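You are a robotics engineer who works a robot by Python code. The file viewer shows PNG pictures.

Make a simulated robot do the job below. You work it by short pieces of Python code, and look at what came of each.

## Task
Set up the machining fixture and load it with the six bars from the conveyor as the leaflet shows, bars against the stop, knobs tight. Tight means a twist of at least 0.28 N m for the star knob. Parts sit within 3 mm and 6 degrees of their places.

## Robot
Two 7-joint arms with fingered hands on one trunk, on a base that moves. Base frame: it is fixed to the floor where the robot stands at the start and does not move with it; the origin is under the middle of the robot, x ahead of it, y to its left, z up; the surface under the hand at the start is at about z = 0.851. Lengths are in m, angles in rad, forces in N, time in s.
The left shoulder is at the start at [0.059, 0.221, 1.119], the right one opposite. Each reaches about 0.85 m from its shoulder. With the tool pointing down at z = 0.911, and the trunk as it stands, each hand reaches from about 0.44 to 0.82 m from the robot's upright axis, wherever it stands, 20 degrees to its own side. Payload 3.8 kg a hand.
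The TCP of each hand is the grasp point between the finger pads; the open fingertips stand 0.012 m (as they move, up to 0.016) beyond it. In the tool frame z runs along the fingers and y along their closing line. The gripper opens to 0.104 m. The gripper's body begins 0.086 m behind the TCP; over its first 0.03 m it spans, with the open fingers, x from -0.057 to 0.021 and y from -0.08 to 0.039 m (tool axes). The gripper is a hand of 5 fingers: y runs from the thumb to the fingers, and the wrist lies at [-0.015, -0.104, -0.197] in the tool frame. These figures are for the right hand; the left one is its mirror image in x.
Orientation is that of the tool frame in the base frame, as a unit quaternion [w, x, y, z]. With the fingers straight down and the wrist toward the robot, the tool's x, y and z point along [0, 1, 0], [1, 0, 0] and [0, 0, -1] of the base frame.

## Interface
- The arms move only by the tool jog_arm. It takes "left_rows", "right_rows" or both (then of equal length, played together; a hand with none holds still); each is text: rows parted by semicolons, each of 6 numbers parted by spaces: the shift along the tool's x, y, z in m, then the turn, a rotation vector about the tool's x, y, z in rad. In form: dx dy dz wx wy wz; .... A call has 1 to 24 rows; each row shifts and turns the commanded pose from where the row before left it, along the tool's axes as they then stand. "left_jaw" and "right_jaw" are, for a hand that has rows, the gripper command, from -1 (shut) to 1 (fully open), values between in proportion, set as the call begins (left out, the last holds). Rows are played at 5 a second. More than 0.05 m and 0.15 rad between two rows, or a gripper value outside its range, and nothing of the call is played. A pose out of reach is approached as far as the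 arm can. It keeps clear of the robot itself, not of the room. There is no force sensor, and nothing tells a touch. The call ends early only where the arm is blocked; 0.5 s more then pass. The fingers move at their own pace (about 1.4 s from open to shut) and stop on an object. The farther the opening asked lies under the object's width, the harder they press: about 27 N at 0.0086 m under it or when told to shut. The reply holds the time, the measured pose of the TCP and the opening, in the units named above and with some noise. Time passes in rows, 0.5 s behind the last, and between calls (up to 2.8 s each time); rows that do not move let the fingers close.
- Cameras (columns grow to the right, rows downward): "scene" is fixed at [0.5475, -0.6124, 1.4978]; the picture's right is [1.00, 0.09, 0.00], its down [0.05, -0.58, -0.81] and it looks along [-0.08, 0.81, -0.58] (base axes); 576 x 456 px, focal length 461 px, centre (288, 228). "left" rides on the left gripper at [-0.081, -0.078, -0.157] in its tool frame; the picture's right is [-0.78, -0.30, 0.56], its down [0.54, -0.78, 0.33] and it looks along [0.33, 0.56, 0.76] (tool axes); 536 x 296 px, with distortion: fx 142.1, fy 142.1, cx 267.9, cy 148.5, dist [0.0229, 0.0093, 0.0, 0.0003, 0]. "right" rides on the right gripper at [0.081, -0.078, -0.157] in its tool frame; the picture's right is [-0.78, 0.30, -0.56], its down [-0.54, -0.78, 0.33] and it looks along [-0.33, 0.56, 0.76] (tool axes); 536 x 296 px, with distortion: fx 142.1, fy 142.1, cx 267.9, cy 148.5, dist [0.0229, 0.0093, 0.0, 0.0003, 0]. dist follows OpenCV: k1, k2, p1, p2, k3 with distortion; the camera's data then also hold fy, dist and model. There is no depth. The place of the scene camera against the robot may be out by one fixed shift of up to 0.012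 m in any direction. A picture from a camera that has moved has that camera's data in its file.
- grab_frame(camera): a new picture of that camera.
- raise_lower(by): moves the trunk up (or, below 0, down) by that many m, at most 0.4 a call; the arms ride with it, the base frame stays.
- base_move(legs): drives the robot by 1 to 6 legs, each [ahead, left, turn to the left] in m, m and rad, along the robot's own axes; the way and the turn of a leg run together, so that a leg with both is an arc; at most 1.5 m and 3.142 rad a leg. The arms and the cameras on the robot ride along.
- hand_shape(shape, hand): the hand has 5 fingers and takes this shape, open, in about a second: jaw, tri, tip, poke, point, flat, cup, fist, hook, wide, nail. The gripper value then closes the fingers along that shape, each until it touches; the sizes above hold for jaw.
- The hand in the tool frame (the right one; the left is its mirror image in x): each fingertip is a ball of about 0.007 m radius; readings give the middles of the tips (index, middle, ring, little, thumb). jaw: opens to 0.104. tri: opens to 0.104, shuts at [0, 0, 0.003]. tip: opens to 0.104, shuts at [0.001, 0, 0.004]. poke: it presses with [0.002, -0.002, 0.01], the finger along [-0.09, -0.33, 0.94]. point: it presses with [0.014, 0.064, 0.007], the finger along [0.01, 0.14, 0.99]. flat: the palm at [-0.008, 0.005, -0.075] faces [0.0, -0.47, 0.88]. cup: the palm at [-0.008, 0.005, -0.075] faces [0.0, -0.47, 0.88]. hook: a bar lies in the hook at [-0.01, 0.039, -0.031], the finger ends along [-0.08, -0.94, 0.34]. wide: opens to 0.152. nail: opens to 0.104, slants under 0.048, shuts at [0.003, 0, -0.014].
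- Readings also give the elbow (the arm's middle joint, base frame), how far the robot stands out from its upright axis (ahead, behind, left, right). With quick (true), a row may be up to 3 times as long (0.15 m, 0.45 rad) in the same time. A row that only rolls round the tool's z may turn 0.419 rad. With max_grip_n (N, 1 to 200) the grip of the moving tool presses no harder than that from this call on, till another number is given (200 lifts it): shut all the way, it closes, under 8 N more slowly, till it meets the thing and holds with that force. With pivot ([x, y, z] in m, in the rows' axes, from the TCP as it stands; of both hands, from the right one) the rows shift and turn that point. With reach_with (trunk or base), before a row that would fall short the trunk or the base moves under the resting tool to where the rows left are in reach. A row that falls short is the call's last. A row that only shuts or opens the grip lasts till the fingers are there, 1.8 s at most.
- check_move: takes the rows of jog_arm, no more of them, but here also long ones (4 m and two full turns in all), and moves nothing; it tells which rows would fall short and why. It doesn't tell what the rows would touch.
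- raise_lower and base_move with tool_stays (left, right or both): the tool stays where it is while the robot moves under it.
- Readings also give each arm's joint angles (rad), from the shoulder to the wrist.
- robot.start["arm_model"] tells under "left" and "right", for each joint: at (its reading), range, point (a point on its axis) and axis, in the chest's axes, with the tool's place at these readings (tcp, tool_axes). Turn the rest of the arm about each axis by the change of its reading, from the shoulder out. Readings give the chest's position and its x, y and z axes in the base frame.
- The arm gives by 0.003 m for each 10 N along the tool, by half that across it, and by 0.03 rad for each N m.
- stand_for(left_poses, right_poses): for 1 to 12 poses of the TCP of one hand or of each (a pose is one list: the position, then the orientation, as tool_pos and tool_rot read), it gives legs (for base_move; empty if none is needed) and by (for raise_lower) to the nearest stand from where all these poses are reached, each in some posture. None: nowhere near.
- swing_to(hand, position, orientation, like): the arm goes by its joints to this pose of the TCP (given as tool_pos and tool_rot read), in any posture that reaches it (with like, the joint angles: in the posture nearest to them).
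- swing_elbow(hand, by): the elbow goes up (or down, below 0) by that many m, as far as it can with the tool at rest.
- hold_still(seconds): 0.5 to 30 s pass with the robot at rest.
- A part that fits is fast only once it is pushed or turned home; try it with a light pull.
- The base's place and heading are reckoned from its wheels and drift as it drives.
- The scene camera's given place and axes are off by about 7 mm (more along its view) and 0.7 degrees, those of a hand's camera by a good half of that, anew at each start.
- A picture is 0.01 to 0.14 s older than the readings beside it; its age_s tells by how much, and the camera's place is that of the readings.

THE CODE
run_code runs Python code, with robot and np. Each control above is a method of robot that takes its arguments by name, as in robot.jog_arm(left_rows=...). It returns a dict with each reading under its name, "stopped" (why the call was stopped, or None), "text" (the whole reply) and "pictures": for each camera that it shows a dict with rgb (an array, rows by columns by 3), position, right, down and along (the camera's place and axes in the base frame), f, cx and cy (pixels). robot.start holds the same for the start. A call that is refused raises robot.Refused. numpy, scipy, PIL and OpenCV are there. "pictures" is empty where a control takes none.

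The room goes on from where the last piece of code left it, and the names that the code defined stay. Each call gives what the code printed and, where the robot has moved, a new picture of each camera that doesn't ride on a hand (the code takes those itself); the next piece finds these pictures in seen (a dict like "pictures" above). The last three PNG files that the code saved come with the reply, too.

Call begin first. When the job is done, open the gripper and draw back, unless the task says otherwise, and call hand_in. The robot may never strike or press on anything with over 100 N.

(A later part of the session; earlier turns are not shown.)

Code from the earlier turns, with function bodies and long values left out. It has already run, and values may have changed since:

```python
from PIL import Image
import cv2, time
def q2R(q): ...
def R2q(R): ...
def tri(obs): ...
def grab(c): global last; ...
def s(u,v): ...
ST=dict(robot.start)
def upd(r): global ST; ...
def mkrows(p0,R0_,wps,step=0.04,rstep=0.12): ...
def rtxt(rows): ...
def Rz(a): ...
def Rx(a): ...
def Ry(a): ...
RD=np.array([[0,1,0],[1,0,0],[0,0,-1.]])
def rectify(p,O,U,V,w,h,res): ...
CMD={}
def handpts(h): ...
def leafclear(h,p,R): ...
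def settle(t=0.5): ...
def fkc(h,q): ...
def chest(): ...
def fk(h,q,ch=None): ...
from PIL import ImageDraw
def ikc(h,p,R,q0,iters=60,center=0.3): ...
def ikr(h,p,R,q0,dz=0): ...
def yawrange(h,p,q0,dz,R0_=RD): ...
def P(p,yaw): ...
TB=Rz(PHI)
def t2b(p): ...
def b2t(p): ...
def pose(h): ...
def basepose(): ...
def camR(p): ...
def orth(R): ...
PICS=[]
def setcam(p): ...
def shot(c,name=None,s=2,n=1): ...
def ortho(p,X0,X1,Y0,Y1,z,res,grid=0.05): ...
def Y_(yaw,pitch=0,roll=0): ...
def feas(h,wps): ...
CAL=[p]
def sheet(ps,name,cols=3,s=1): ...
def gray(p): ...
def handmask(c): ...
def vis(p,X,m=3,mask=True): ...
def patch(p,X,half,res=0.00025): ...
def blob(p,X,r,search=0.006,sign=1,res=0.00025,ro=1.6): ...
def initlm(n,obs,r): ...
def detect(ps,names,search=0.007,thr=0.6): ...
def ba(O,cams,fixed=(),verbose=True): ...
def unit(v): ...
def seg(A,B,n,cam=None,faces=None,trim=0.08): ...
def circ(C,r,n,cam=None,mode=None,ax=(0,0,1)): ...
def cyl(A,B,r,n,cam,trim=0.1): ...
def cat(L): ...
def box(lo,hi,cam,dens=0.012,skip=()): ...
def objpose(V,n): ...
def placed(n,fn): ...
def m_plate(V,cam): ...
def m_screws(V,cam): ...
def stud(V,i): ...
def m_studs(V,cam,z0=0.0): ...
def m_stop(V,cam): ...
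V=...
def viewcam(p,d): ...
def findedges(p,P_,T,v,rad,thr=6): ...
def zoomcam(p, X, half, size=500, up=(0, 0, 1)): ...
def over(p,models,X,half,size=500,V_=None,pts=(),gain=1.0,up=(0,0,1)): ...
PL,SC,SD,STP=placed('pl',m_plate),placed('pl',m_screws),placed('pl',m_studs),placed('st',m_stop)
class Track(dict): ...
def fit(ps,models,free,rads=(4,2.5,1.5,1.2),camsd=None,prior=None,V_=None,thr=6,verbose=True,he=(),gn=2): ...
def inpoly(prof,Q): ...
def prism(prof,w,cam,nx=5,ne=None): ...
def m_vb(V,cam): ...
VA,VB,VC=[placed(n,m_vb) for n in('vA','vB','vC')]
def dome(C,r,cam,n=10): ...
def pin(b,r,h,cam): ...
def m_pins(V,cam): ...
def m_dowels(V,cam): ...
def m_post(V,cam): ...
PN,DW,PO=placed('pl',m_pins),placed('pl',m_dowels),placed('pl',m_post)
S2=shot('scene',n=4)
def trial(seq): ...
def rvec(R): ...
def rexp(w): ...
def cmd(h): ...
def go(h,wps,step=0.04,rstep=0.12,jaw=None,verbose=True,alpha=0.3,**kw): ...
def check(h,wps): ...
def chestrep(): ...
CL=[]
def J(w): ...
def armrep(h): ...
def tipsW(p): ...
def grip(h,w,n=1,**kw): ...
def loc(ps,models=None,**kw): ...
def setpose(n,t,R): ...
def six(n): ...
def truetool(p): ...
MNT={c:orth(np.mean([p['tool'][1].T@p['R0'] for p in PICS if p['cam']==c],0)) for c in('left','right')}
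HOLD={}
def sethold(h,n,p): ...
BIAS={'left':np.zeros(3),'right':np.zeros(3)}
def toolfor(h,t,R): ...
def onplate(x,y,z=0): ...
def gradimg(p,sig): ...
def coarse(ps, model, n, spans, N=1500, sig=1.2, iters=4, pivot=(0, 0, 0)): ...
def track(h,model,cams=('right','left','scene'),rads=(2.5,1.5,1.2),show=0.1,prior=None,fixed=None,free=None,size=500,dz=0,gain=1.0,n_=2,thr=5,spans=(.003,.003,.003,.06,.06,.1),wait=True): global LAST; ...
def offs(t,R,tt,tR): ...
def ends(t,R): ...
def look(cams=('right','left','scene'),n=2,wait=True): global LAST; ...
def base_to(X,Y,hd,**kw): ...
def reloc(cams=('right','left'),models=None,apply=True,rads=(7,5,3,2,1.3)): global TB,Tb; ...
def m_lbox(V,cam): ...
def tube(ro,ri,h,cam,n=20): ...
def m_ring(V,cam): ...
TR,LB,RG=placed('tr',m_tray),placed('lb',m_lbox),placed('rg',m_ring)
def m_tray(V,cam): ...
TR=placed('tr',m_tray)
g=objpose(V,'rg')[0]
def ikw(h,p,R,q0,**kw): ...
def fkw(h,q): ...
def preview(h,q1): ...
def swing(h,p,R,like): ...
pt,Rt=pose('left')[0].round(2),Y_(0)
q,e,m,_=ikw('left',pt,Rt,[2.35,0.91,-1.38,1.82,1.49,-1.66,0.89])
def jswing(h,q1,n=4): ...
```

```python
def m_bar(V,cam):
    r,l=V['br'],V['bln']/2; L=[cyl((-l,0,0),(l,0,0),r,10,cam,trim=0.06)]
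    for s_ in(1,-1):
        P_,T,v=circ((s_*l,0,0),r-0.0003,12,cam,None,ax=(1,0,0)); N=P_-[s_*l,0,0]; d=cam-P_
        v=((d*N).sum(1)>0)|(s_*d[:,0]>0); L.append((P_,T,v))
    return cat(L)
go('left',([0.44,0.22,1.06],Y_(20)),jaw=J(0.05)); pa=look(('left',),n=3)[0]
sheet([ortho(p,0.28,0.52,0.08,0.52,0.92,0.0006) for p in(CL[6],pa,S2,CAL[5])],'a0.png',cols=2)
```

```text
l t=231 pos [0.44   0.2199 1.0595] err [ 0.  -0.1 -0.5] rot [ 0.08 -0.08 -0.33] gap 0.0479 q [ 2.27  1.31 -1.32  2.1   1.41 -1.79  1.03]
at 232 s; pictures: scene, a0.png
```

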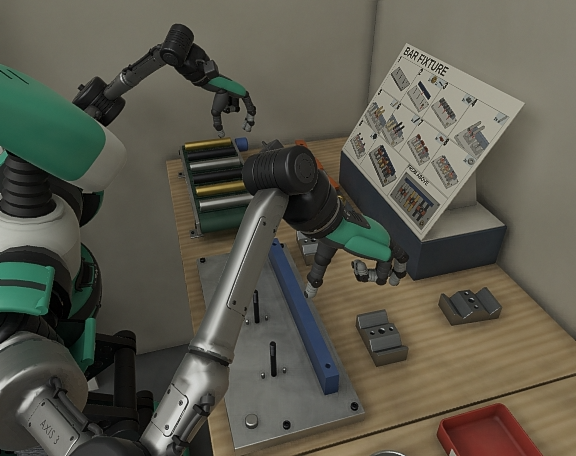

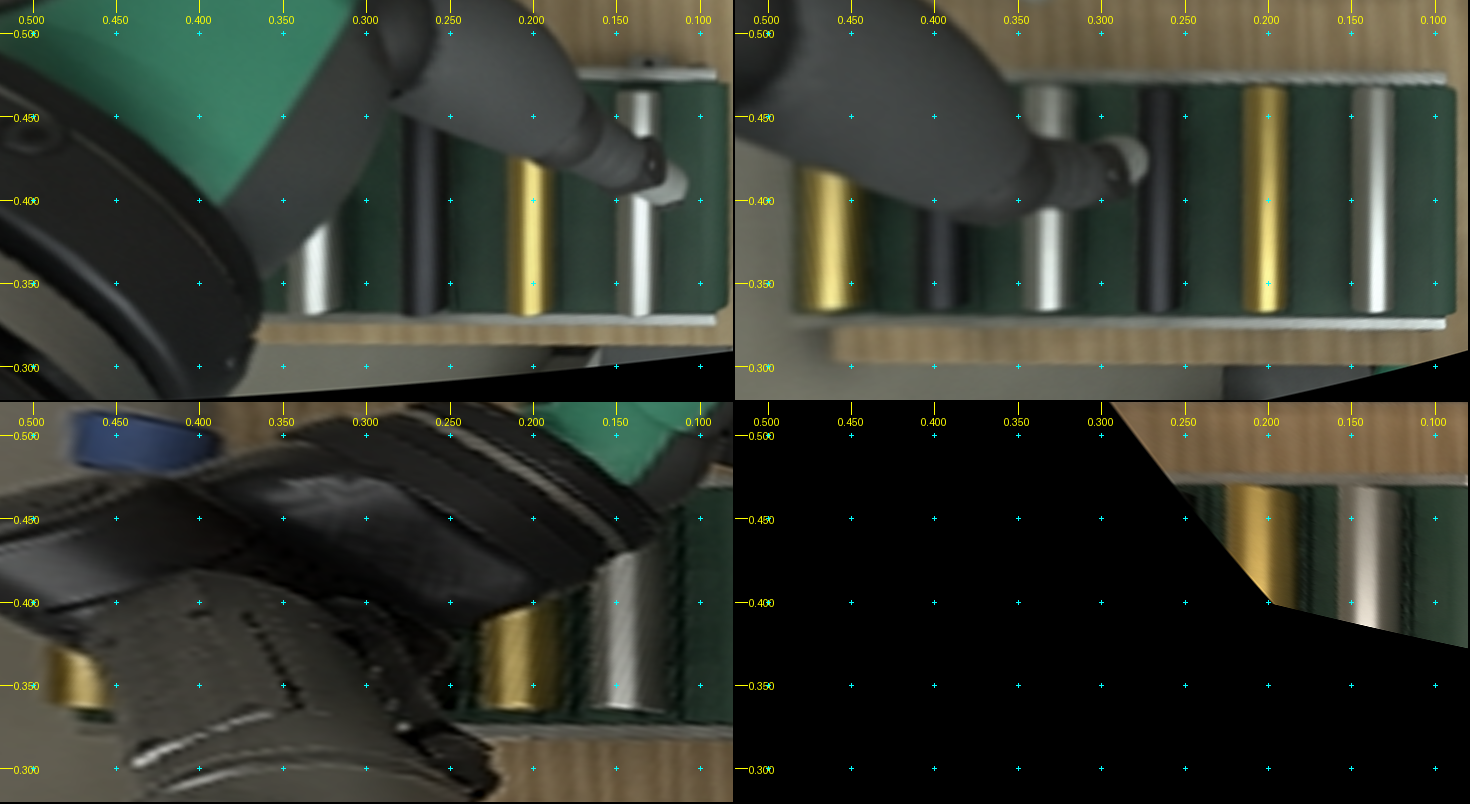

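```python
V.update(br=0.0125,bln=0.134); BARS=[]
for i in range(6):
    n='b%d'%i; V.update({n+'.x':0.4,n+'.y':0.137+0.0645*i,n+'.z':0.92,n+'.rz':0}); BARS.append(placed(n,m_bar))
S3=shot('scene',n=3); S3['sd']=(1e-5,1e-5)
fit([pa,CL[0],CL[1],CL[6],CL[7],CAL[5],CAL[7],S3],BARS,['b%d'%i+k for i in range(6) for k in('.x','.y','.z','.rz')]+['br','bln'],rads=(3,2,1.5),thr=4)
FT=[TR,LB]
def elbowok(h):
    p,R,pts=fkw(h,ST[h+'_joint angles']); return pts[3]
for wp in [([0.55,0.17,1.02],Y_(45)),([0.63,0.15,0.96],Y_(65)),(g+[-0.003,0,0.06],Y_(65))]:
    go('left',wp,step=0.03); armrep('left')
ps=look(('left','scene','right')); fit(ps,FT+[RG,VA,PL,STP],['rg.x','rg.y'],rads=(3,2,1.3),camsd=(0.001,0.002),thr=4,verbose=2)
sheet([over(p,[RG,LB],g+[0,0,0.04],0.11,pts=tipsW(ps[0]),gain=1.4) for p in ps],'a0.png')
```

```text
edges 816 med px 0.20 inl 0.77 | b0.x=401.7(0.1) b0.y=137.1(0.1) b0.z=923.3(0.2) b0.rz=-0.2(0.1) b1.x=401.9(0.1) b1.y=201.4(0.2) b1.z=923.1(0.2) b1.rz=-0.2(0.2) b2.x=401.2(0.2) b2.y=263.5(0.4) b2.z=922.6(0.3) b2.rz=-0.3(0.3) b3.x=402.5(0.1) b3.y=329.2(0.6) b3.z=923.5(0.4) b3.rz=0.2(0.3) b4.x=397.9(0.4) b4.y=402.7(1.7) b4.z=912.2(1.0) b4.rz=0.2(0.6) b5.x=402.5(0.3) b5.y=451.1(1.3) b5.z=919.1(0.7) b5.rz=0.2(0.6) br=12.0(0.0) bln=132.0(0.1)
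l t=233 pos [0.55   0.1706 1.0234] err [-0.   0.6  3.4] rot [0.29 0.22 0.13] gap 0.0495 q [ 2.19  0.86 -1.45  1.73  1.17 -1.92  1.48]
  l elbow [0.256 0.335 1.107] wrist [0.465 0.107 1.22 ]
l t=234 pos [0.6315 0.1518 0.96  ] err [1.5 1.8 0. ] rot [ 0.    0.   -0.12] gap 0.0495 q [ 2.08  0.55 -1.55  1.28  1.06 -1.9   1.7 ]
  l elbow [0.316 0.259 1.093] wrist [0.572 0.063 1.158]
l t=236 pos [0.679  0.1502 0.9143] err [ 1.3  1.  -1.3] rot [ 0.2   0.16 -0.24] gap 0.0495 q [ 2.02  0.42 -1.56  1.02  1.   -1.78  1.63]
  l elbow [0.337 0.223 1.066] wrist [0.62  0.061 1.112]
edges 848 med px 0.13 inl 0.83 | rg.x=680.5(0.2) rg.y=149.8(0.3)
104 left [ 1.5 -0.2  1.5] [-0.02  0.08  0.05]
105 scene [-0.  0.  0.] [0. 0. 0.]
106 right [ 0.2  0.4 -0.4] [ 0.04 -0.06  0.  ]
at 236 s; pictures: scene, a0.png
```

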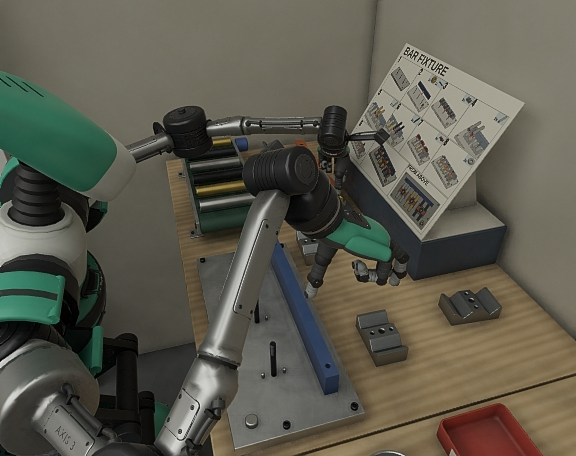

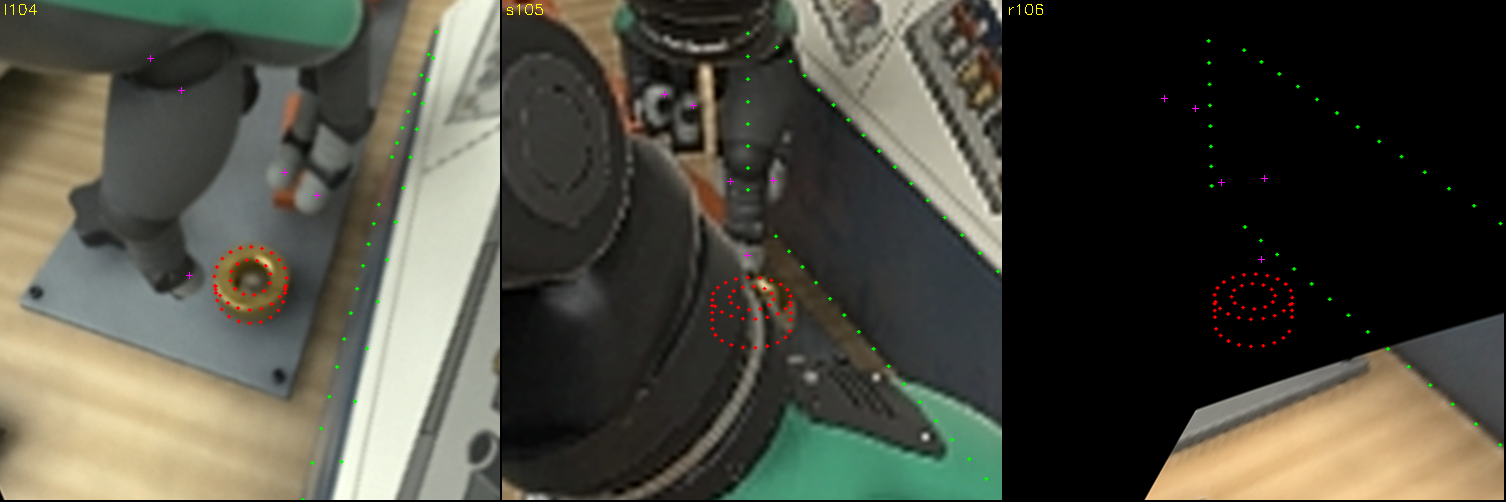

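```python
g=objpose(V,'rg')[0]; BIAS['left']=np.array([0.0007,0,0.0005])
G=g+[0,0,0.0135]-BIAS['left']
go('left',(G+[0,0,0.02],Y_(65)),step=0.012,jaw=J(0.045))
go('left',(G,Y_(65)),step=0.007); armrep('left')
grip('left',0.0,max_grip_n=12); settle()
pl_=shot('left',n=2); sethold('left','rg',pl_)
p,R=cmd('left'); go('left',(p+[0,0,0.03],R),step=0.008)
t_,R=track('left',RG,cams=('left','scene'),fixed=FT,show=0.05,spans=(.004,.004,.004,.15,.15,0),free=six('rg')[:5],gain=1.4,thr=4); print(ST['left_fingertips'])
```

```text
l t=237 pos [0.6796 0.1521 0.889 ] err [-0.2  2.3  0.4] rot [ 0.15  0.06 -0.24] gap 0.0448 q [ 1.97  0.42 -1.56  1.03  0.98 -1.75  1.65]
l t=238 pos [0.6792 0.1488 0.8693] err [-0.5 -1.   0.7] rot [ 0.15  0.06 -0.24] gap 0.0448 q [ 1.94  0.43 -1.56  1.05  0.96 -1.73  1.68]
  l elbow [0.338 0.226 1.044] wrist [0.622 0.059 1.066]
 grip 0.0295 [[-0.0089, 0.0217, 0.0041], [0.008, 0.0213, 0.0042], [0.0249, -0.0076, -0.061], [0.0361, -0.0072, -0.0683], [0.0, -0.023, 0.0029]]
  hold [-0.1  0.3 14.3] [ 0.   0.1 64.8]
l t=242 pos [0.6809 0.1495 0.9006] err [1.3 0.  1.8] rot [-0.05 -0.02 -0.05] gap 0.0288 q [ 2.01  0.42 -1.58  1.03  1.01 -1.76  1.65]
  coarse [-1.7 -3.1  1.4] [1.7 5.3 0. ] score 0.31
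edges 292 med px 0.17 inl 0.82 | rg.x=679.3(0.5) rg.y=149.6(0.6) rg.z=886.3(0.6) rg.rx=3.1(1.4) rg.ry=1.8(1.9)
  hold [ 2.3  1.  14.8] [-0.3  3.7 64.8]
  d [ 0.  -1.6  0.8] true-cmd [ 0.5 -1.2  1.2] gap 0.0284
[[-0.008, 0.0219, 0.0042], [0.009, 0.0215, 0.0039], [0.0248, -0.0042, -0.066], [0.037, -0.0063, -0.0695], [0.0007, -0.0235, 0.003]]
at 242 s; pictures: scene, a0.png
```

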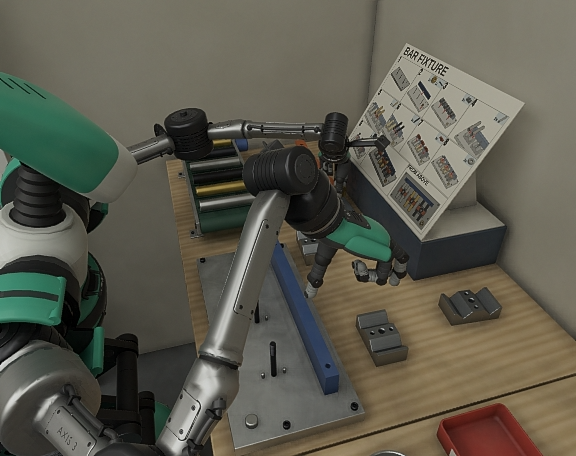

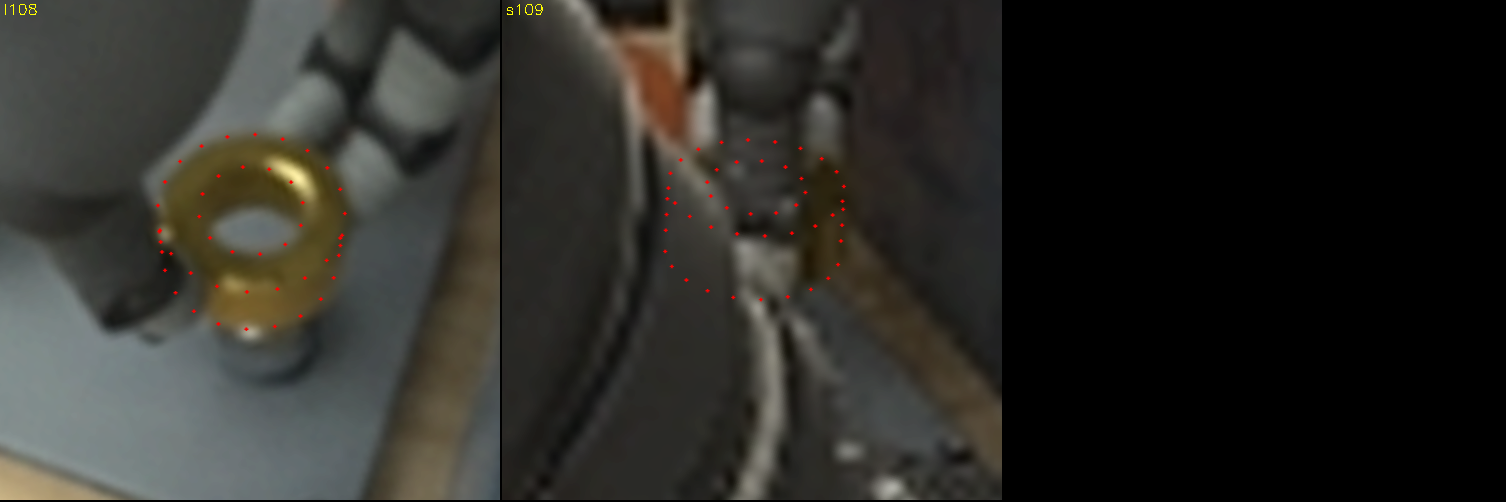

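```python
go('left',[([0.66,0.15,0.95],Y_(65)),([0.55,0.10,1.02],Y_(30)),([0.48,0.02,1.02],Y_(0))],step=0.03); armrep('left')
wp=([0.38,-0.56,1.08],Y_(-25))
if feas('right',[wp]): go('right',wp); armrep('right')
base_to(-0.17,-0.40,0); chestrep()
ps=reloc(('left',))
PO_T,PO_R=onplate(V['ox'],V['oy']); print(PO_T)
HOLD['left']=('rg',HOLD['left'][1],HOLD['left'][2])
print(check('left',[(PO_T+[0,0,0.1],Y_(-15)),(PO_T+[0,0,0.013],Y_(-15))])[:200])
```

```text
l t=246 pos [0.4797 0.02   1.019 ] err [-0.3  0.  -1. ] rot [-0.03 -0.16  0.26] gap 0.0283 q [ 2.15  0.81 -1.29  2.02  1.36 -1.7   1.17]
  l elbow [0.271 0.324 1.097] wrist [0.374 0.035 1.217]
r t=248 pos [ 0.3801 -0.5617  1.0794] err [ 0.1 -1.7 -0.6] rot [ 0.21  0.08 -0.24] gap 0.098 q [ 2.12  1.65 -0.98  1.94 -1.71  1.87 -2.53]
  r elbow [ 0.063 -0.603  1.04 ] wrist [ 0.278 -0.532  1.279]
base [-0.1682 -0.3943 -0.2553] t 251.5
chest [-0.1134 -0.3954  1.0342] pitch 17.2 travel [-0.117, 0.339] out [0.57, 0.345, 0.48, 0.575]
edges 354 med px 0.18 inl 0.78 | 
110 left [ 0.8 -1.5 -1.3] [-0.    0.01  0.17]
reloc [ 0.8 -1.5  0. ] 0.17
[ 0.3353 -0.3802  0.8628]
every row is in reach
left fingertips at the last pose, as now bent (base frame): [[0.472, -0.234, 0.872], [0.471, -0.216, 0.872], [0.444, -0.203, 0.942], [0.441, -0.192, 0.946], [0.428, -0.231, 0.873
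at 252 s; pictures: scene
```

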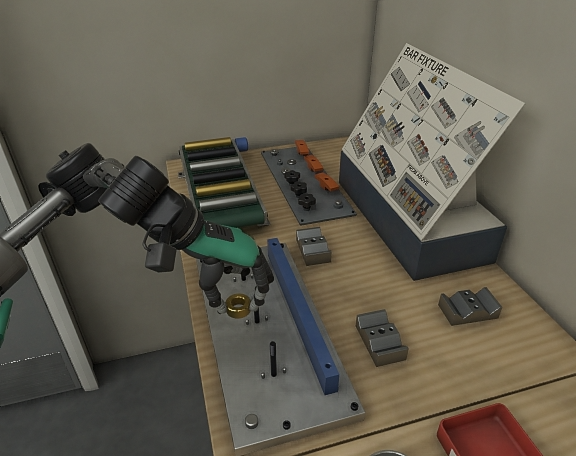

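```python
def ringR(h,yaw):
    # object rotation that gives the hand this yaw, with the object's axis upright
    n,tr,Rr=HOLD[h]; Ro=Y_(yaw)@Rr; z=Ro[:,2]; ax=np.cross(z,[0,0,1]); a=np.arcsin(np.linalg.norm(ax)); 
    return (rexp(unit(ax)*a) if a>1e-6 else np.eye(3))@Ro
def axoff(t,R,tt): print('OFFSET mm',((t-tt)*1e3).round(1),'tilt',np.degrees(R[:2,2]).round(1))
n,tr,Rr=HOLD['left']; HOLD['left']=(n,np.array([0,0.001,0.0145]),RD.T@Rz(40))
wps=[toolfor('left',PO_T+[0,0,0.12],ringR('left',-40)),toolfor('left',PO_T+[0,0,0.02],ringR('left',-40))]
if feas('left',wps): go('left',wps,step=0.025); armrep('left')
FIXED=[PL,SC,SD,STP,VA,VB,VC]
t_,R=track('left',RG,cams=('left','scene'),show=0.05,spans=(.004,.004,.004,.15,.15,0),free=six('rg')[:5],gain=1.2,thr=4); axoff(t_,R,PO_T)
sheet([over(p,[RG,PO],t_,0.05,gain=1.2) for p in LAST],'a0.png',cols=2)
```

```text
l t=254 pos [ 0.3313 -0.3772  0.8968] err [-3.2  2.3 -0.5] rot [-0.08 -0.14 -0.13] gap 0.0276 q [ 1.85  0.77 -1.34  2.09  1.29 -1.24  0.65]
  l elbow [0.155 0.004 1.027] wrist [ 0.261 -0.3    1.095]
  coarse [-1.  -0.9  2.3] [ 1.1 -6.4  0. ] score 0.51
edges 761 med px 0.13 inl 0.85 | rg.x=332.4(0.3) rg.y=-377.7(0.4) rg.z=884.5(0.5) rg.rx=3.0(1.0) rg.ry=-0.5(1.0)
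  hold [-0.1  0.4 12.5] [  0.7   3.1 -39.9]
  d [ 0.7 -0.3  0.1] true-cmd [-1.6  1.6 -0.2] gap 0.0276
OFFSET mm [-2.9  2.5 21.7] tilt [-0.5 -3. ]
at 255 s; pictures: scene, a0.png
```

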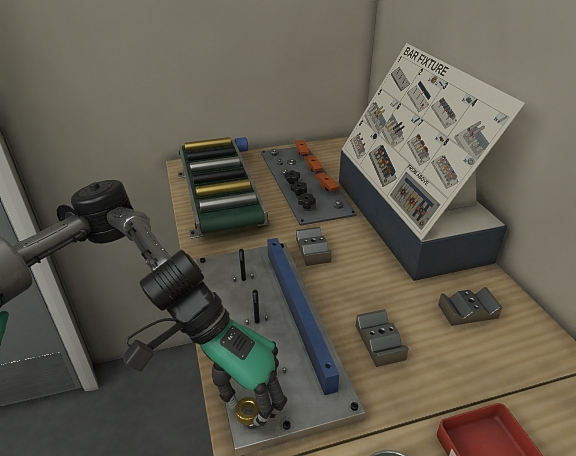

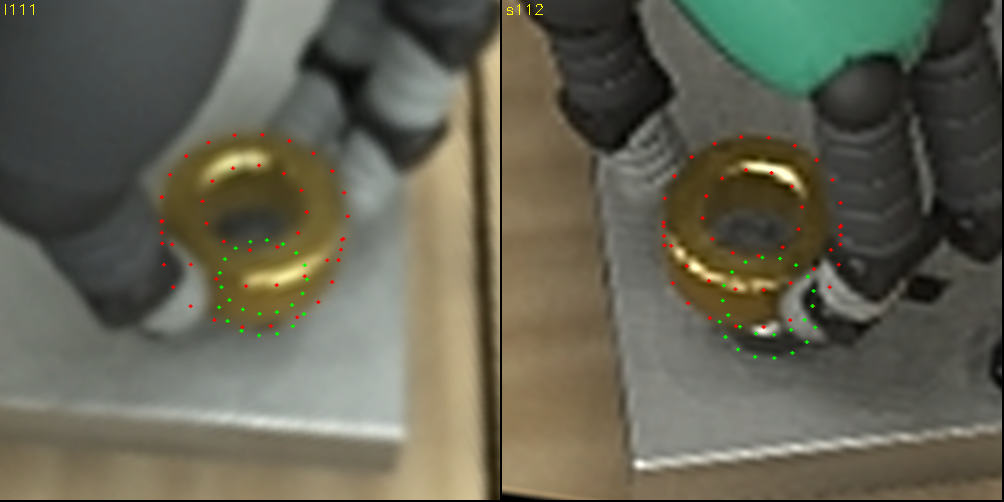

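```python
def ringtrack(**kw):
    t_,R=track('left',RG,cams=('left','scene'),show=0.05,spans=(.002,.002,.004,.06,.06,0),free=six('rg')[:5],gain=1.2,thr=4,**kw); axoff(t_,R,PO_T); return t_,R
go('left',toolfor('left',PO_T+[0,0,0.012],ringR('left',-40)),step=0.005); t_,R=ringtrack()
go('left',toolfor('left',PO_T+[0,0,0.011],ringR('left',-40)),step=0.005); t_,R=ringtrack()
p,Rc=toolfor('left',PO_T+[0,0,0.004],ringR('left',-40)); go('left',(p,Rc),step=0.002,alpha=0); t_,R=ringtrack()
```

```text
l t=256 pos [ 0.3362 -0.3791  0.8853] err [ 1.2 -0.  -1.9] rot [ 0.11  0.   -0.13] gap 0.0281 q [ 1.81  0.8  -1.34  2.09  1.28 -1.18  0.65]
  coarse [-2.1  0.1  1.4] [-0.7 -5.1  0. ] score 0.54
edges 747 med px 0.14 inl 0.85 | rg.x=334.9(0.3) rg.y=-379.9(0.4) rg.z=874.8(0.5) rg.rx=-1.0(1.0) rg.ry=-0.6(0.9)
  hold [-1.8 -0.9 10.8] [ -0.3   2.2 -39.8]
  d [0.7 0.4 0.1] true-cmd [ 1.1  0.4 -1.2] gap 0.0281
OFFSET mm [-0.5  0.2 12. ] tilt [-0.6  1. ]
l t=257 pos [ 0.3375 -0.3779  0.8846] err [0.5 1.2 0.1] rot [-0.25 -0.04  0.13] gap 0.0281 q [ 1.82  0.78 -1.34  2.08  1.28 -1.2   0.64]
  coarse [ 1.2 -0.7 -2.1] [-1.1 -5.2  0. ] score 0.55
edges 756 med px 0.14 inl 0.85 | rg.x=336.6(0.2) rg.y=-380.0(0.4) rg.z=873.5(0.5) rg.rx=0.1(1.0) rg.ry=0.9(0.9)
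  hold [-3.6  1.7 11.6] [  0.8   2.1 -39.9]
  d [0.3 2.2 0.3] true-cmd [0.3 2.2 0.4] gap 0.0281
OFFSET mm [ 1.3  0.1 10.7] tilt [ 0.9 -0.1]
l t=259 pos [ 0.3365 -0.3783  0.8797] err [ 0.5 -1.7  1.6] rot [-0.25  0.22 -0.13] gap 0.0281 q [ 1.8   0.8  -1.35  2.1   1.25 -1.18  0.65]
  coarse [-0.3  1.9 -4. ] [-4.5 -1.3  0. ] score 0.58
edges 757 med px 0.14 inl 0.84 | rg.x=335.4(0.3) rg.y=-380.3(0.4) rg.z=867.7(0.5) rg.rx=-2.9(1.0) rg.ry=2.4(0.9)
  hold [-3.7 -1.2 13.6] [  1.7  -1.  -39.9]
  d [2.3 0.6 1.5] true-cmd [ 1.8 -1.7  2.5] gap 0.0281
OFFSET mm [ 0.1 -0.1  4.9] tilt [2.4 2.9]
at 259 s; pictures: scene, a0.png
```

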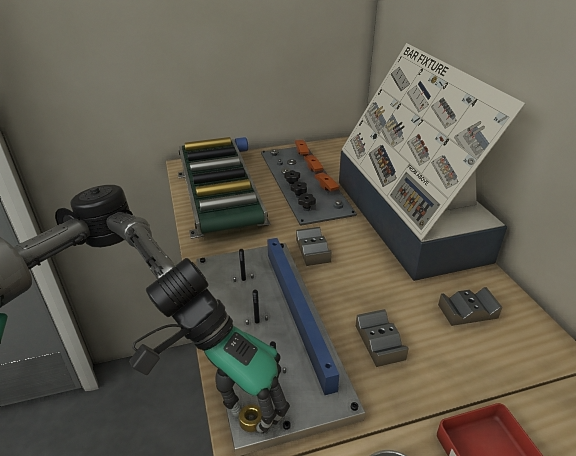

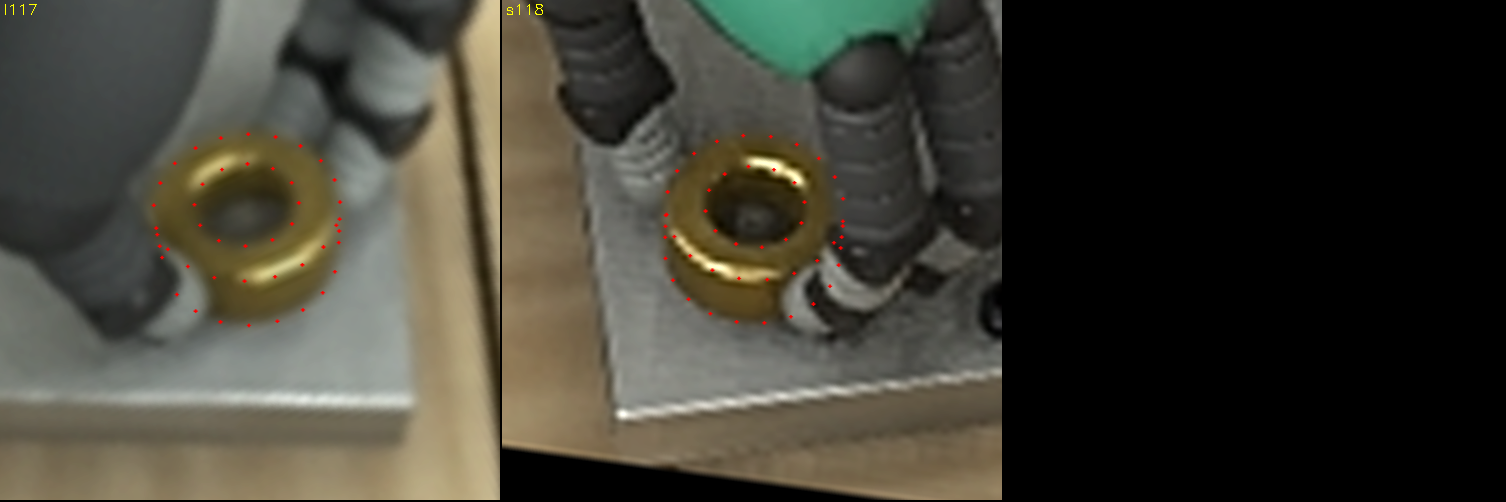

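```python
ids=[111,113,115,117]
ims=[cv2.resize(PICS[i]['rgb'][120:230,200:320],None,fx=3.3,fy=3.3,interpolation=cv2.INTER_CUBIC) for i in ids]
for im in ims:
    for k_ in range(0,400,50): im[k_:k_+1,::4]=(0,255,255); im[::4,k_:k_+1]=(0,255,255)
sheet(ims,'a1.png',cols=4)
for i in ids: print(PICS[i]['tips'][[0,1,4]].tolist(), (PICS[i]['tool'][1].T@(PICS[i]['p0']-PICS[i]['tool'][0])))
p,Rc=cmd('left'); go('left',(p+[0,0,-0.005],Rc),step=0.002,alpha=0); t_,R=ringtrack()
```

```text
[[-0.009, 0.0193, 0.0036], [0.0089, 0.0206, 0.0036], [-0.0007, -0.0232, 0.0025]] [-0.0811 -0.0777 -0.158 ]
[[-0.009, 0.0193, 0.0036], [0.0089, 0.0206, 0.0036], [0.0007, -0.0219, 0.0032]] [-0.0831 -0.0794 -0.1595]
[[-0.009, 0.0193, 0.0036], [0.0089, 0.0206, 0.0036], [0.0007, -0.0219, 0.0032]] [-0.0846 -0.0772 -0.159 ]
[[-0.0088, 0.0204, 0.0038], [0.0084, 0.022, 0.0033], [-0.0015, -0.0224, 0.0026]] [-0.0834 -0.0797 -0.1571]
l t=260 pos [ 0.3349 -0.3791  0.8763] err [-1.1 -2.5  3.2] rot [-0.25  0.22 -0.13] gap 0.0281 q [ 1.79  0.79 -1.35  2.1   1.24 -1.17  0.65]
  coarse [ 1.8 -0.7 -0.6] [-0.2 -5.   0. ] score 0.59
edges 756 med px 0.14 inl 0.85 | rg.x=336.0(0.3) rg.y=-380.2(0.4) rg.z=863.7(0.5) rg.rx=1.4(1.0) rg.ry=-1.9(0.9)
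  hold [-0.1  2.6 12. ] [ -0.6   4.4 -39.8]
  d [-0.8  1.2 -0.5] true-cmd [-2.4 -2.2  2.2] gap 0.028
OFFSET mm [ 0.6 -0.1  0.9] tilt [-1.9 -1.4]
at 261 s; pictures: scene, a1.png, a0.png
```

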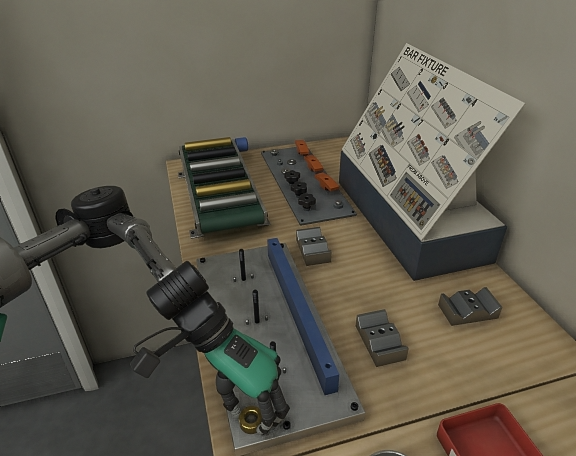

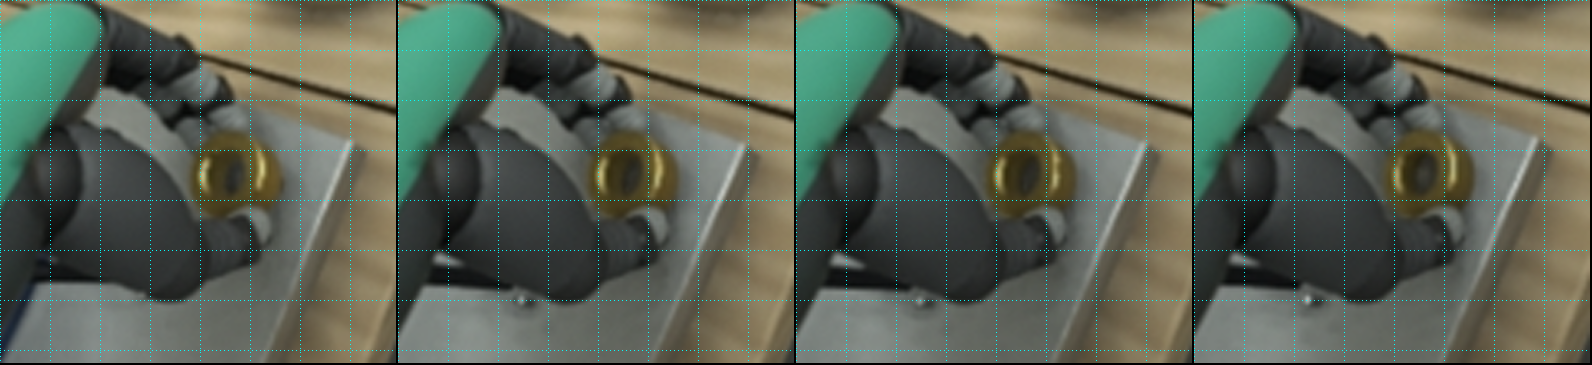

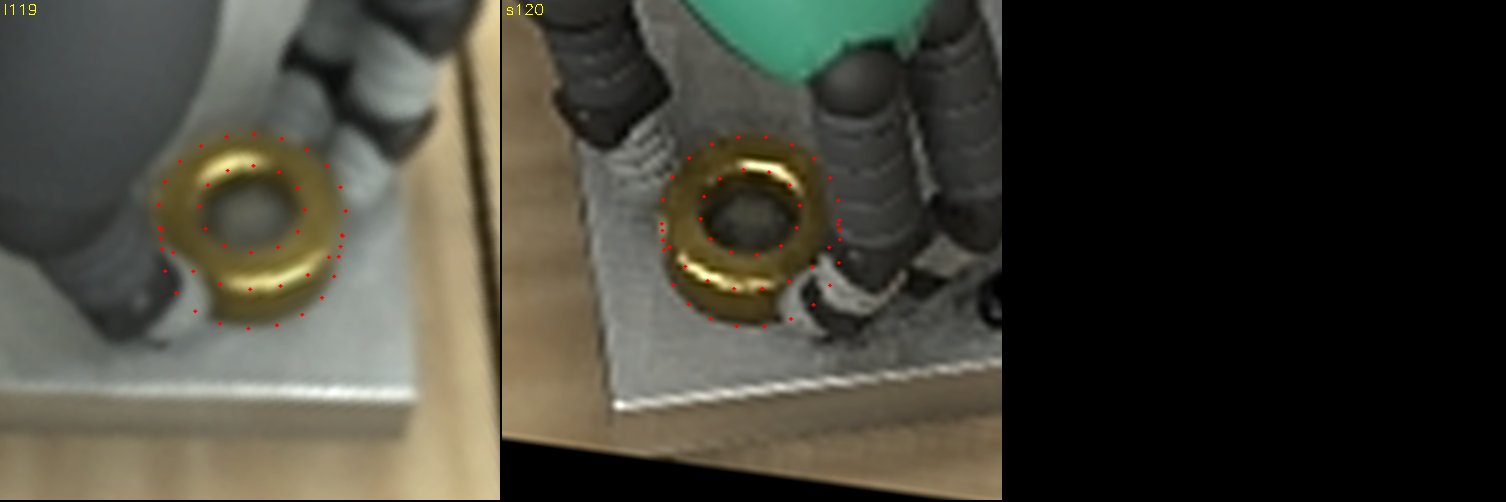

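```python
grip('left',0.05); p,Rc=cmd('left'); go('left',[(p+[0,0,0.03],Rc),([0.37,-0.33,1.0],Y_(-20))],step=0.015)
ps=look(('left','scene')); fit(ps,FIXED+[RG],six('rg')[:5],rads=(2.5,1.5,1.2),camsd=(0.001,0.002),thr=4); axoff(*objpose(V,'rg'),PO_T)
MNTp={c:np.mean([p['tool'][1].T@(p['p0']-p['tool'][0]) for p in PICS if p['cam']==c],0) for c in('left','right')}
print(MNTp,{c:np.std([p['tool'][1].T@(p['p0']-p['tool'][0]) for p in PICS if p['cam']==c],0) for c in('left','right')})
seq=[(0,0,0)]+[(0.001,0,0)]*4+[(-0.001,0,0)]*3+[(0,0,-0.002)]*4+[(0,0.001,0)]*3+[(0,0,0.008)]; cum=np.cumsum(seq,0)
c0=None
for p,c in zip(PICS[14:30],cum):
    tr=viewcam(p,p['d'])['position']
    if c0 is None: c0=(tr,p['position'],p['tool'][0])
    print(c*1e3,'truecam-cmd',((tr-c0[0]-c)*1e3).round(1),'readcam-cmd',((p['position']-c0[1]-c)*1e3).round(1),'readtool-cmd',((p['tool'][0]-c0[2]-c)*1e3).round(1))
```

```text
grip 0.0562 [[-0.0076, 0.0315, 0.0041], [0.0096, 0.0329, 0.0045], [0.0252, -0.0074, -0.0558], [0.0365, -0.0078, -0.0624], [0.0004, -0.038, 0.0033]]
l t=265 pos [ 0.3698 -0.3302  0.9992] err [-0.2 -0.2 -0.8] rot [0.01 0.26 0.04] gap 0.0498 q [ 2.04  0.74 -1.24  1.92  1.37 -1.51  0.83]
edges 941 med px 0.15 inl 0.84 | rg.x=335.6(0.2) rg.y=-380.2(0.3) rg.z=864.1(0.4) rg.rx=4.1(1.0) rg.ry=0.5(0.9)
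OFFSET mm [ 0.3 -0.1  1.3] tilt [ 0.5 -4.1]
{'left': array([-0.0817, -0.0782, -0.1583]), 'right': array([ 0.0808, -0.0779, -0.1568])} {'left': array([0.001 , 0.0008, 0.0007]), 'right': array([0.0009, 0.0009, 0.0009])}
[0. 0. 0.] truecam-cmd [0. 0. 0.] readcam-cmd [0. 0. 0.] readtool-cmd [0. 0. 0.]
[1. 0. 0.] truecam-cmd [ 1.  -0.2  0.6] readcam-cmd [ 2. -1. -0.] readtool-cmd [2.7 0.4 0.8]
[2. 0. 0.] truecam-cmd [ 1.1 -0.2  0.1] readcam-cmd [ 1.4 -1.  -0.6] readtool-cmd [ 2.3 -0.2 -0.9]
[3. 0. 0.] truecam-cmd [ 1.3 -0.5  0.6] readcam-cmd [ 2.2 -0.4  0.9] readtool-cmd [ 2.8 -0.7  0.3]
[4. 0. 0.] truecam-cmd [ 1.9 -0.5 -0.1] readcam-cmd [ 0.5 -1.9 -0.6] readtool-cmd [ 2.3 -0.4  0.7]
[3. 0. 0.] truecam-cmd [ 0.6 -0.9  0.1] readcam-cmd [ 0.4 -1.8  1. ] readtool-cmd [ 0.8 -0.7  0.1]
[2. 0. 0.] truecam-cmd [ 1.1  0.5 -0.4] readcam-cmd [ 1.7 -1.2 -1.4] readtool-cmd [1.9 0.3 0.3]
[1. 0. 0.] truecam-cmd [ 0.5  0.3 -0.2] readcam-cmd [ 0.7  0.  -0.1] readtool-cmd [ 0.8  0.2 -1.2]
[ 1.  0. -2.] truecam-cmd [0.7 0.4 0.4] readcam-cmd [ 1.8 -0.4  0.6] readtool-cmd [1.4 0.2 0.8]
[ 1.  0. -4.] truecam-cmd [-0.2 -0.2 -0. ] readcam-cmd [ 0.6 -0.5 -0.3] readtool-cmd [-0.3 -0.1  0.8]
[ 1.  0. -6.] truecam-cmd [-0.1 -0.1 -0.5] readcam-cmd [ 0.6 -0.2 -1.5] readtool-cmd [ 0.9 -0.4 -0.7]
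[ 1.  0. -8.] truecam-cmd [0.2 0.  0. ] readcam-cmd [ 0.4 -0.7 -0.3] readtool-cmd [ 1.6 -0.3  0.7]
[ 1.  1. -8.] truecam-cmd [-0.6 -0.7 -0.3] readcam-cmd [-0.1 -0.6  0.7] readtool-cmd [-0.1 -0.5  1.2]
[ 1.  2. -8.] truecam-cmd [ 1.1 -0.9 -0.6] readcam-cmd [ 1.7 -1.5 -1.2] readtool-cmd [ 2.3 -1.9 -1.1]
[ 1.  3. -8.] truecam-cmd [-0.4 -1.1 -0.4] readcam-cmd [ 0.2 -2.  -1.4] readtool-cmd [ 1.3 -2.1  0.5]
[1. 3. 0.] truecam-cmd [ 0.7 -0.1 -0.2] readcam-cmd [ 1.9  1.  -0. ] readtool-cmd [2.2 0.4 1.2]
at 266 s; pictures: scene
```

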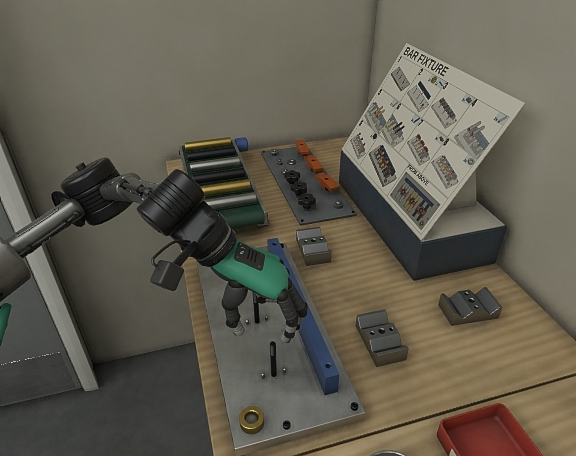

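```python
def truetool(p):
    d=p.get('d',np.zeros(6)); c=p['tool'][0]; Rm=rexp(d[3:]); R=Rm@p['R0']@MNT[p['cam']].T
    return c+Rm@(p['p0']-c)+d[:3]-R@MNTp[p['cam']],R
def tipsW(p):
    t,R=truetool(p); return t+p['tips']@R.T
RGV=[ps[0]]
for v in [([0.40,-0.24,0.99],Y_(-25,0,0)),([0.44,-0.30,0.98],Y_(-10,0,15))]:
    if feas('left',[v]): go('left',v); RGV+=look(('left',),n=4)
S4=look(('scene',),n=5)[0]
fit(RGV+[S4],FIXED+[RG],six('rg')[:5]+['gh','go','gi'],rads=(2.5,1.5,1.2),camsd=(0.001,0.002),thr=4); axoff(*objpose(V,'rg'),PO_T)
sheet([over(p,[RG],PO_T+[0,0,0.008],0.035,size=400) for p in RGV+[S4]],'a0.png',cols=4)
```

```text
l t=267 pos [ 0.3993 -0.2405  0.9925] err [-0.7 -0.5  2.5] rot [-0.11 -0.04  0.1 ] gap 0.0498 q [ 1.97  0.95 -1.2   1.86  1.46 -1.41  0.48]
l t=269 pos [ 0.4386 -0.2989  0.9809] err [-1.4  1.1  0.9] rot [-0.05  0.03 -0.03] gap 0.0498 q [ 2.12  0.58 -1.42  1.7   1.15 -1.61  0.79]
edges 1725 med px 0.16 inl 0.81 | rg.x=336.0(0.2) rg.y=-380.3(0.2) rg.z=864.0(0.5) rg.rx=2.2(0.8) rg.ry=-0.5(0.8) gh=14.6(0.5) go=17.8(0.1) gi=10.1(0.1)
OFFSET mm [ 0.6 -0.2  1.2] tilt [-0.5 -2.2]
at 270 s; pictures: scene, a0.png
```

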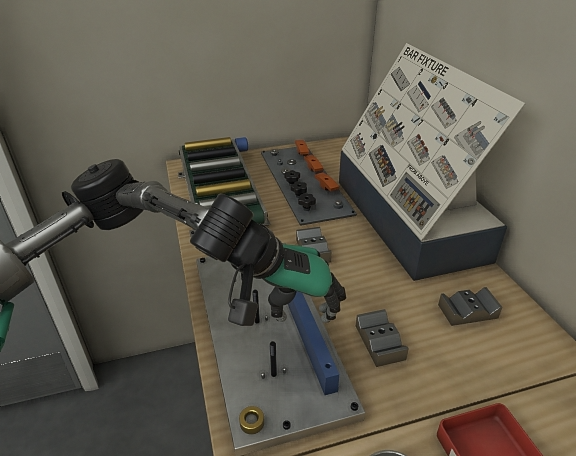

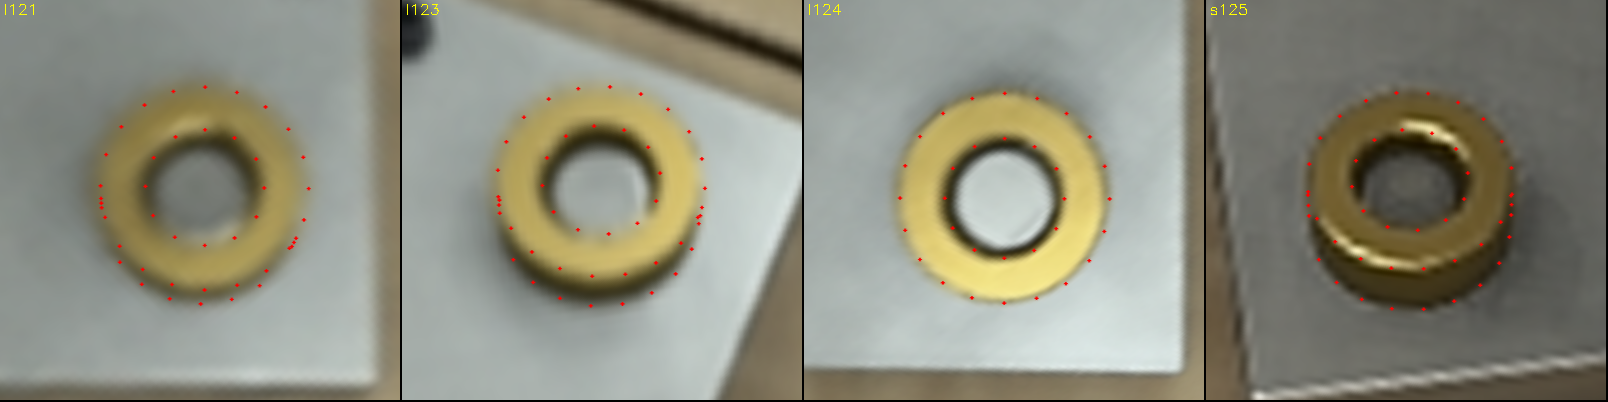

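```python
def handview(p,h,x=0.0,res=0.0003,tool=None):
    t,R=tool or pose(h); q=viewcam(p,p.get('d',np.zeros(6)))
    im=rectify(q,t+R@[x,-0.09,-0.12],R[:,1],R[:,2],0.18,0.15,res); I=Image.fromarray(np.clip(im*1.5,0,255).astype(np.uint8)); d=ImageDraw.Draw(I)
    for y in np.arange(-0.08,0.081,0.02):
        d.text(((y+0.09)/res-8,0),'%d'%round(y*1e3),fill=(255,255,0))
        for z in np.arange(-0.1,0.021,0.02):
            u,v=(y+0.09)/res,(z+0.12)/res; d.line([(u-3,v),(u+3,v)],fill=(0,255,255)); d.line([(u,v-3),(u,v+3)],fill=(0,255,255))
    for z in np.arange(-0.1,0.021,0.02): d.text((0,(z+0.12)/res-5),'%d'%round(z*1e3),fill=(255,255,0))
    return np.array(I)
go('left',([0.45,-0.32,1.03],Y_(-10,0,-35)),jaw=J(0.056)); a=look(('scene',),n=3)[0]; im1=handview(a,'left',-0.009); print(ST['left_fingertips'])
grip('left',0.024); a=look(('scene',),n=3)[0]; im2=handview(a,'left',-0.009)
sheet([im1,im2],'a0.png',cols=2)
```

```text
l t=272 pos [ 0.4511 -0.3223  1.0296] err [ 1.1 -2.3 -0.4] rot [-0.01  0.02 -0.08] gap 0.0553 q [ 1.84  0.79 -1.07  1.62  1.57 -1.2   0.86]
[[-0.008, 0.0351, 0.0037], [0.009, 0.0344, 0.0045], [0.0243, -0.006, -0.0552], [0.0366, -0.0084, -0.0619], [-0.0003, -0.0357, 0.0032]]
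 grip 0.024 [[-0.0084, 0.0178, 0.0044], [0.0088, 0.0175, 0.0038], [0.0252, -0.0073, -0.056], [0.0372, -0.0084, -0.0618], [-0.0008, -0.0188, 0.0038]]
at 275 s; pictures: scene, a0.png
```

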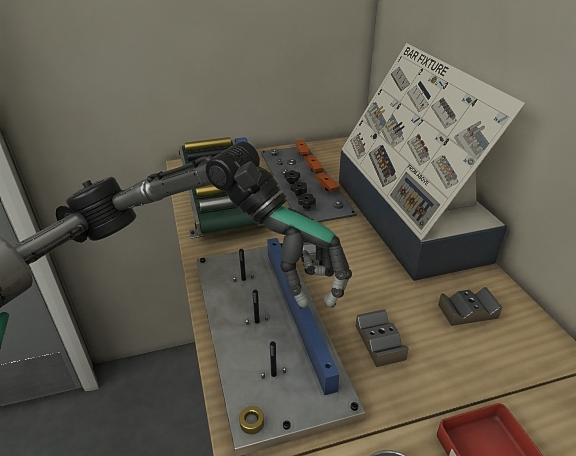

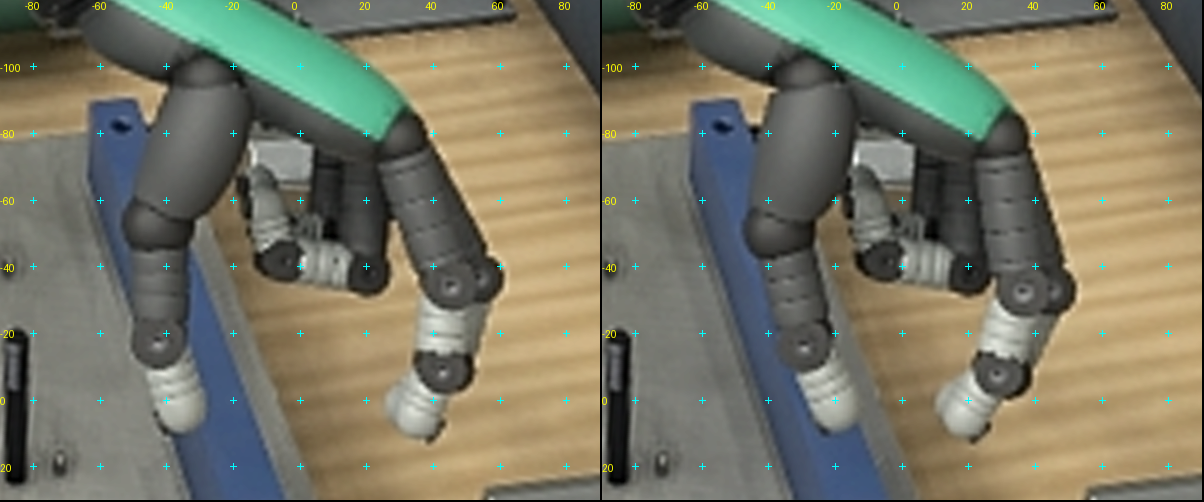

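```python
go('left',([0.42,-0.27,1.04],Y_(0)),jaw=J(0.07))
base_to(-0.09,-0.36,0); reloc(('left',))
vb,vR=objpose(V,'vB'); yw=np.degrees(V['vB.rz'])
SDT=[onplate(*stud(V,i))[0] for i in range(3)]; PR=objpose(V,'pl')[1]; print(SDT)
wps=[(vb+[0,0,0.10],Y_(yw)),(vb+[0,0,0.02],Y_(yw)),(vb+[0,0,0.14],Y_(yw)),(SDT[2]+[0,0,0.12],Y_(0)),(SDT[2]+[0,0,0.02],Y_(0))]
if feas('left',wps):
    go('left',[(vb+[-0.03,0,0.12],Y_(yw)),(vb+[0,0,0.06],Y_(yw))],step=0.03); armrep('left')
    ps=look(('left','scene')); fit(ps,FIXED,['vB.x','vB.y','vB.rz'],rads=(3,1.5,1.2),camsd=(0.001,0.002),thr=4,verbose=2)
    print('true-cmd',(truetool(ps[0])[0]-cmd('left')[0])*1e3)
    sheet([over(p,[VB],vb+[0,0,0.03],0.08,pts=tipsW(ps[0]),gain=1.3) for p in ps],'a0.png',cols=2)
```

```text
l t=276 pos [ 0.4196 -0.2706  1.0388] err [-0.4 -0.6 -1.2] rot [0.25 0.03 0.02] gap 0.0692 q [ 2.11  0.71 -1.26  1.72  1.28 -1.66  0.94]
base [-0.0878 -0.3645  0.4921] t 278.9
edges 444 med px 0.17 inl 0.86 | 
128 left [ 0.9 -1.  -1.2] [0.08 0.03 0.05]
reloc [ 0.9 -1.   0. ] 0.05
[array([ 0.3898, -0.0676,  0.8628]), array([ 0.3894, -0.1877,  0.8628]), array([ 0.389 , -0.3077,  0.8628])]
l t=282 pos [ 0.5925 -0.2796  0.9013] err [-0.5  0.2  0.1] rot [ 0.22 -0.13  0.14] gap 0.0692 q [ 1.9   0.52 -1.4   1.46  1.06 -1.36  0.92]
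  l elbow [ 0.272 -0.022  1.037] wrist [ 0.488 -0.263  1.098]
edges 877 med px 0.14 inl 0.85 | vB.x=592.9(0.1) vB.y=-280.0(0.1) vB.rz=-1.6(0.2)
129 left [-1.2  0.9  0.9] [0.04 0.16 0.03]
130 scene [ 0. -0. -0.] [-0.  0. -0.]
true-cmd [-2.5307  1.4689 -0.3492]
at 282 s; pictures: scene, a0.png
```

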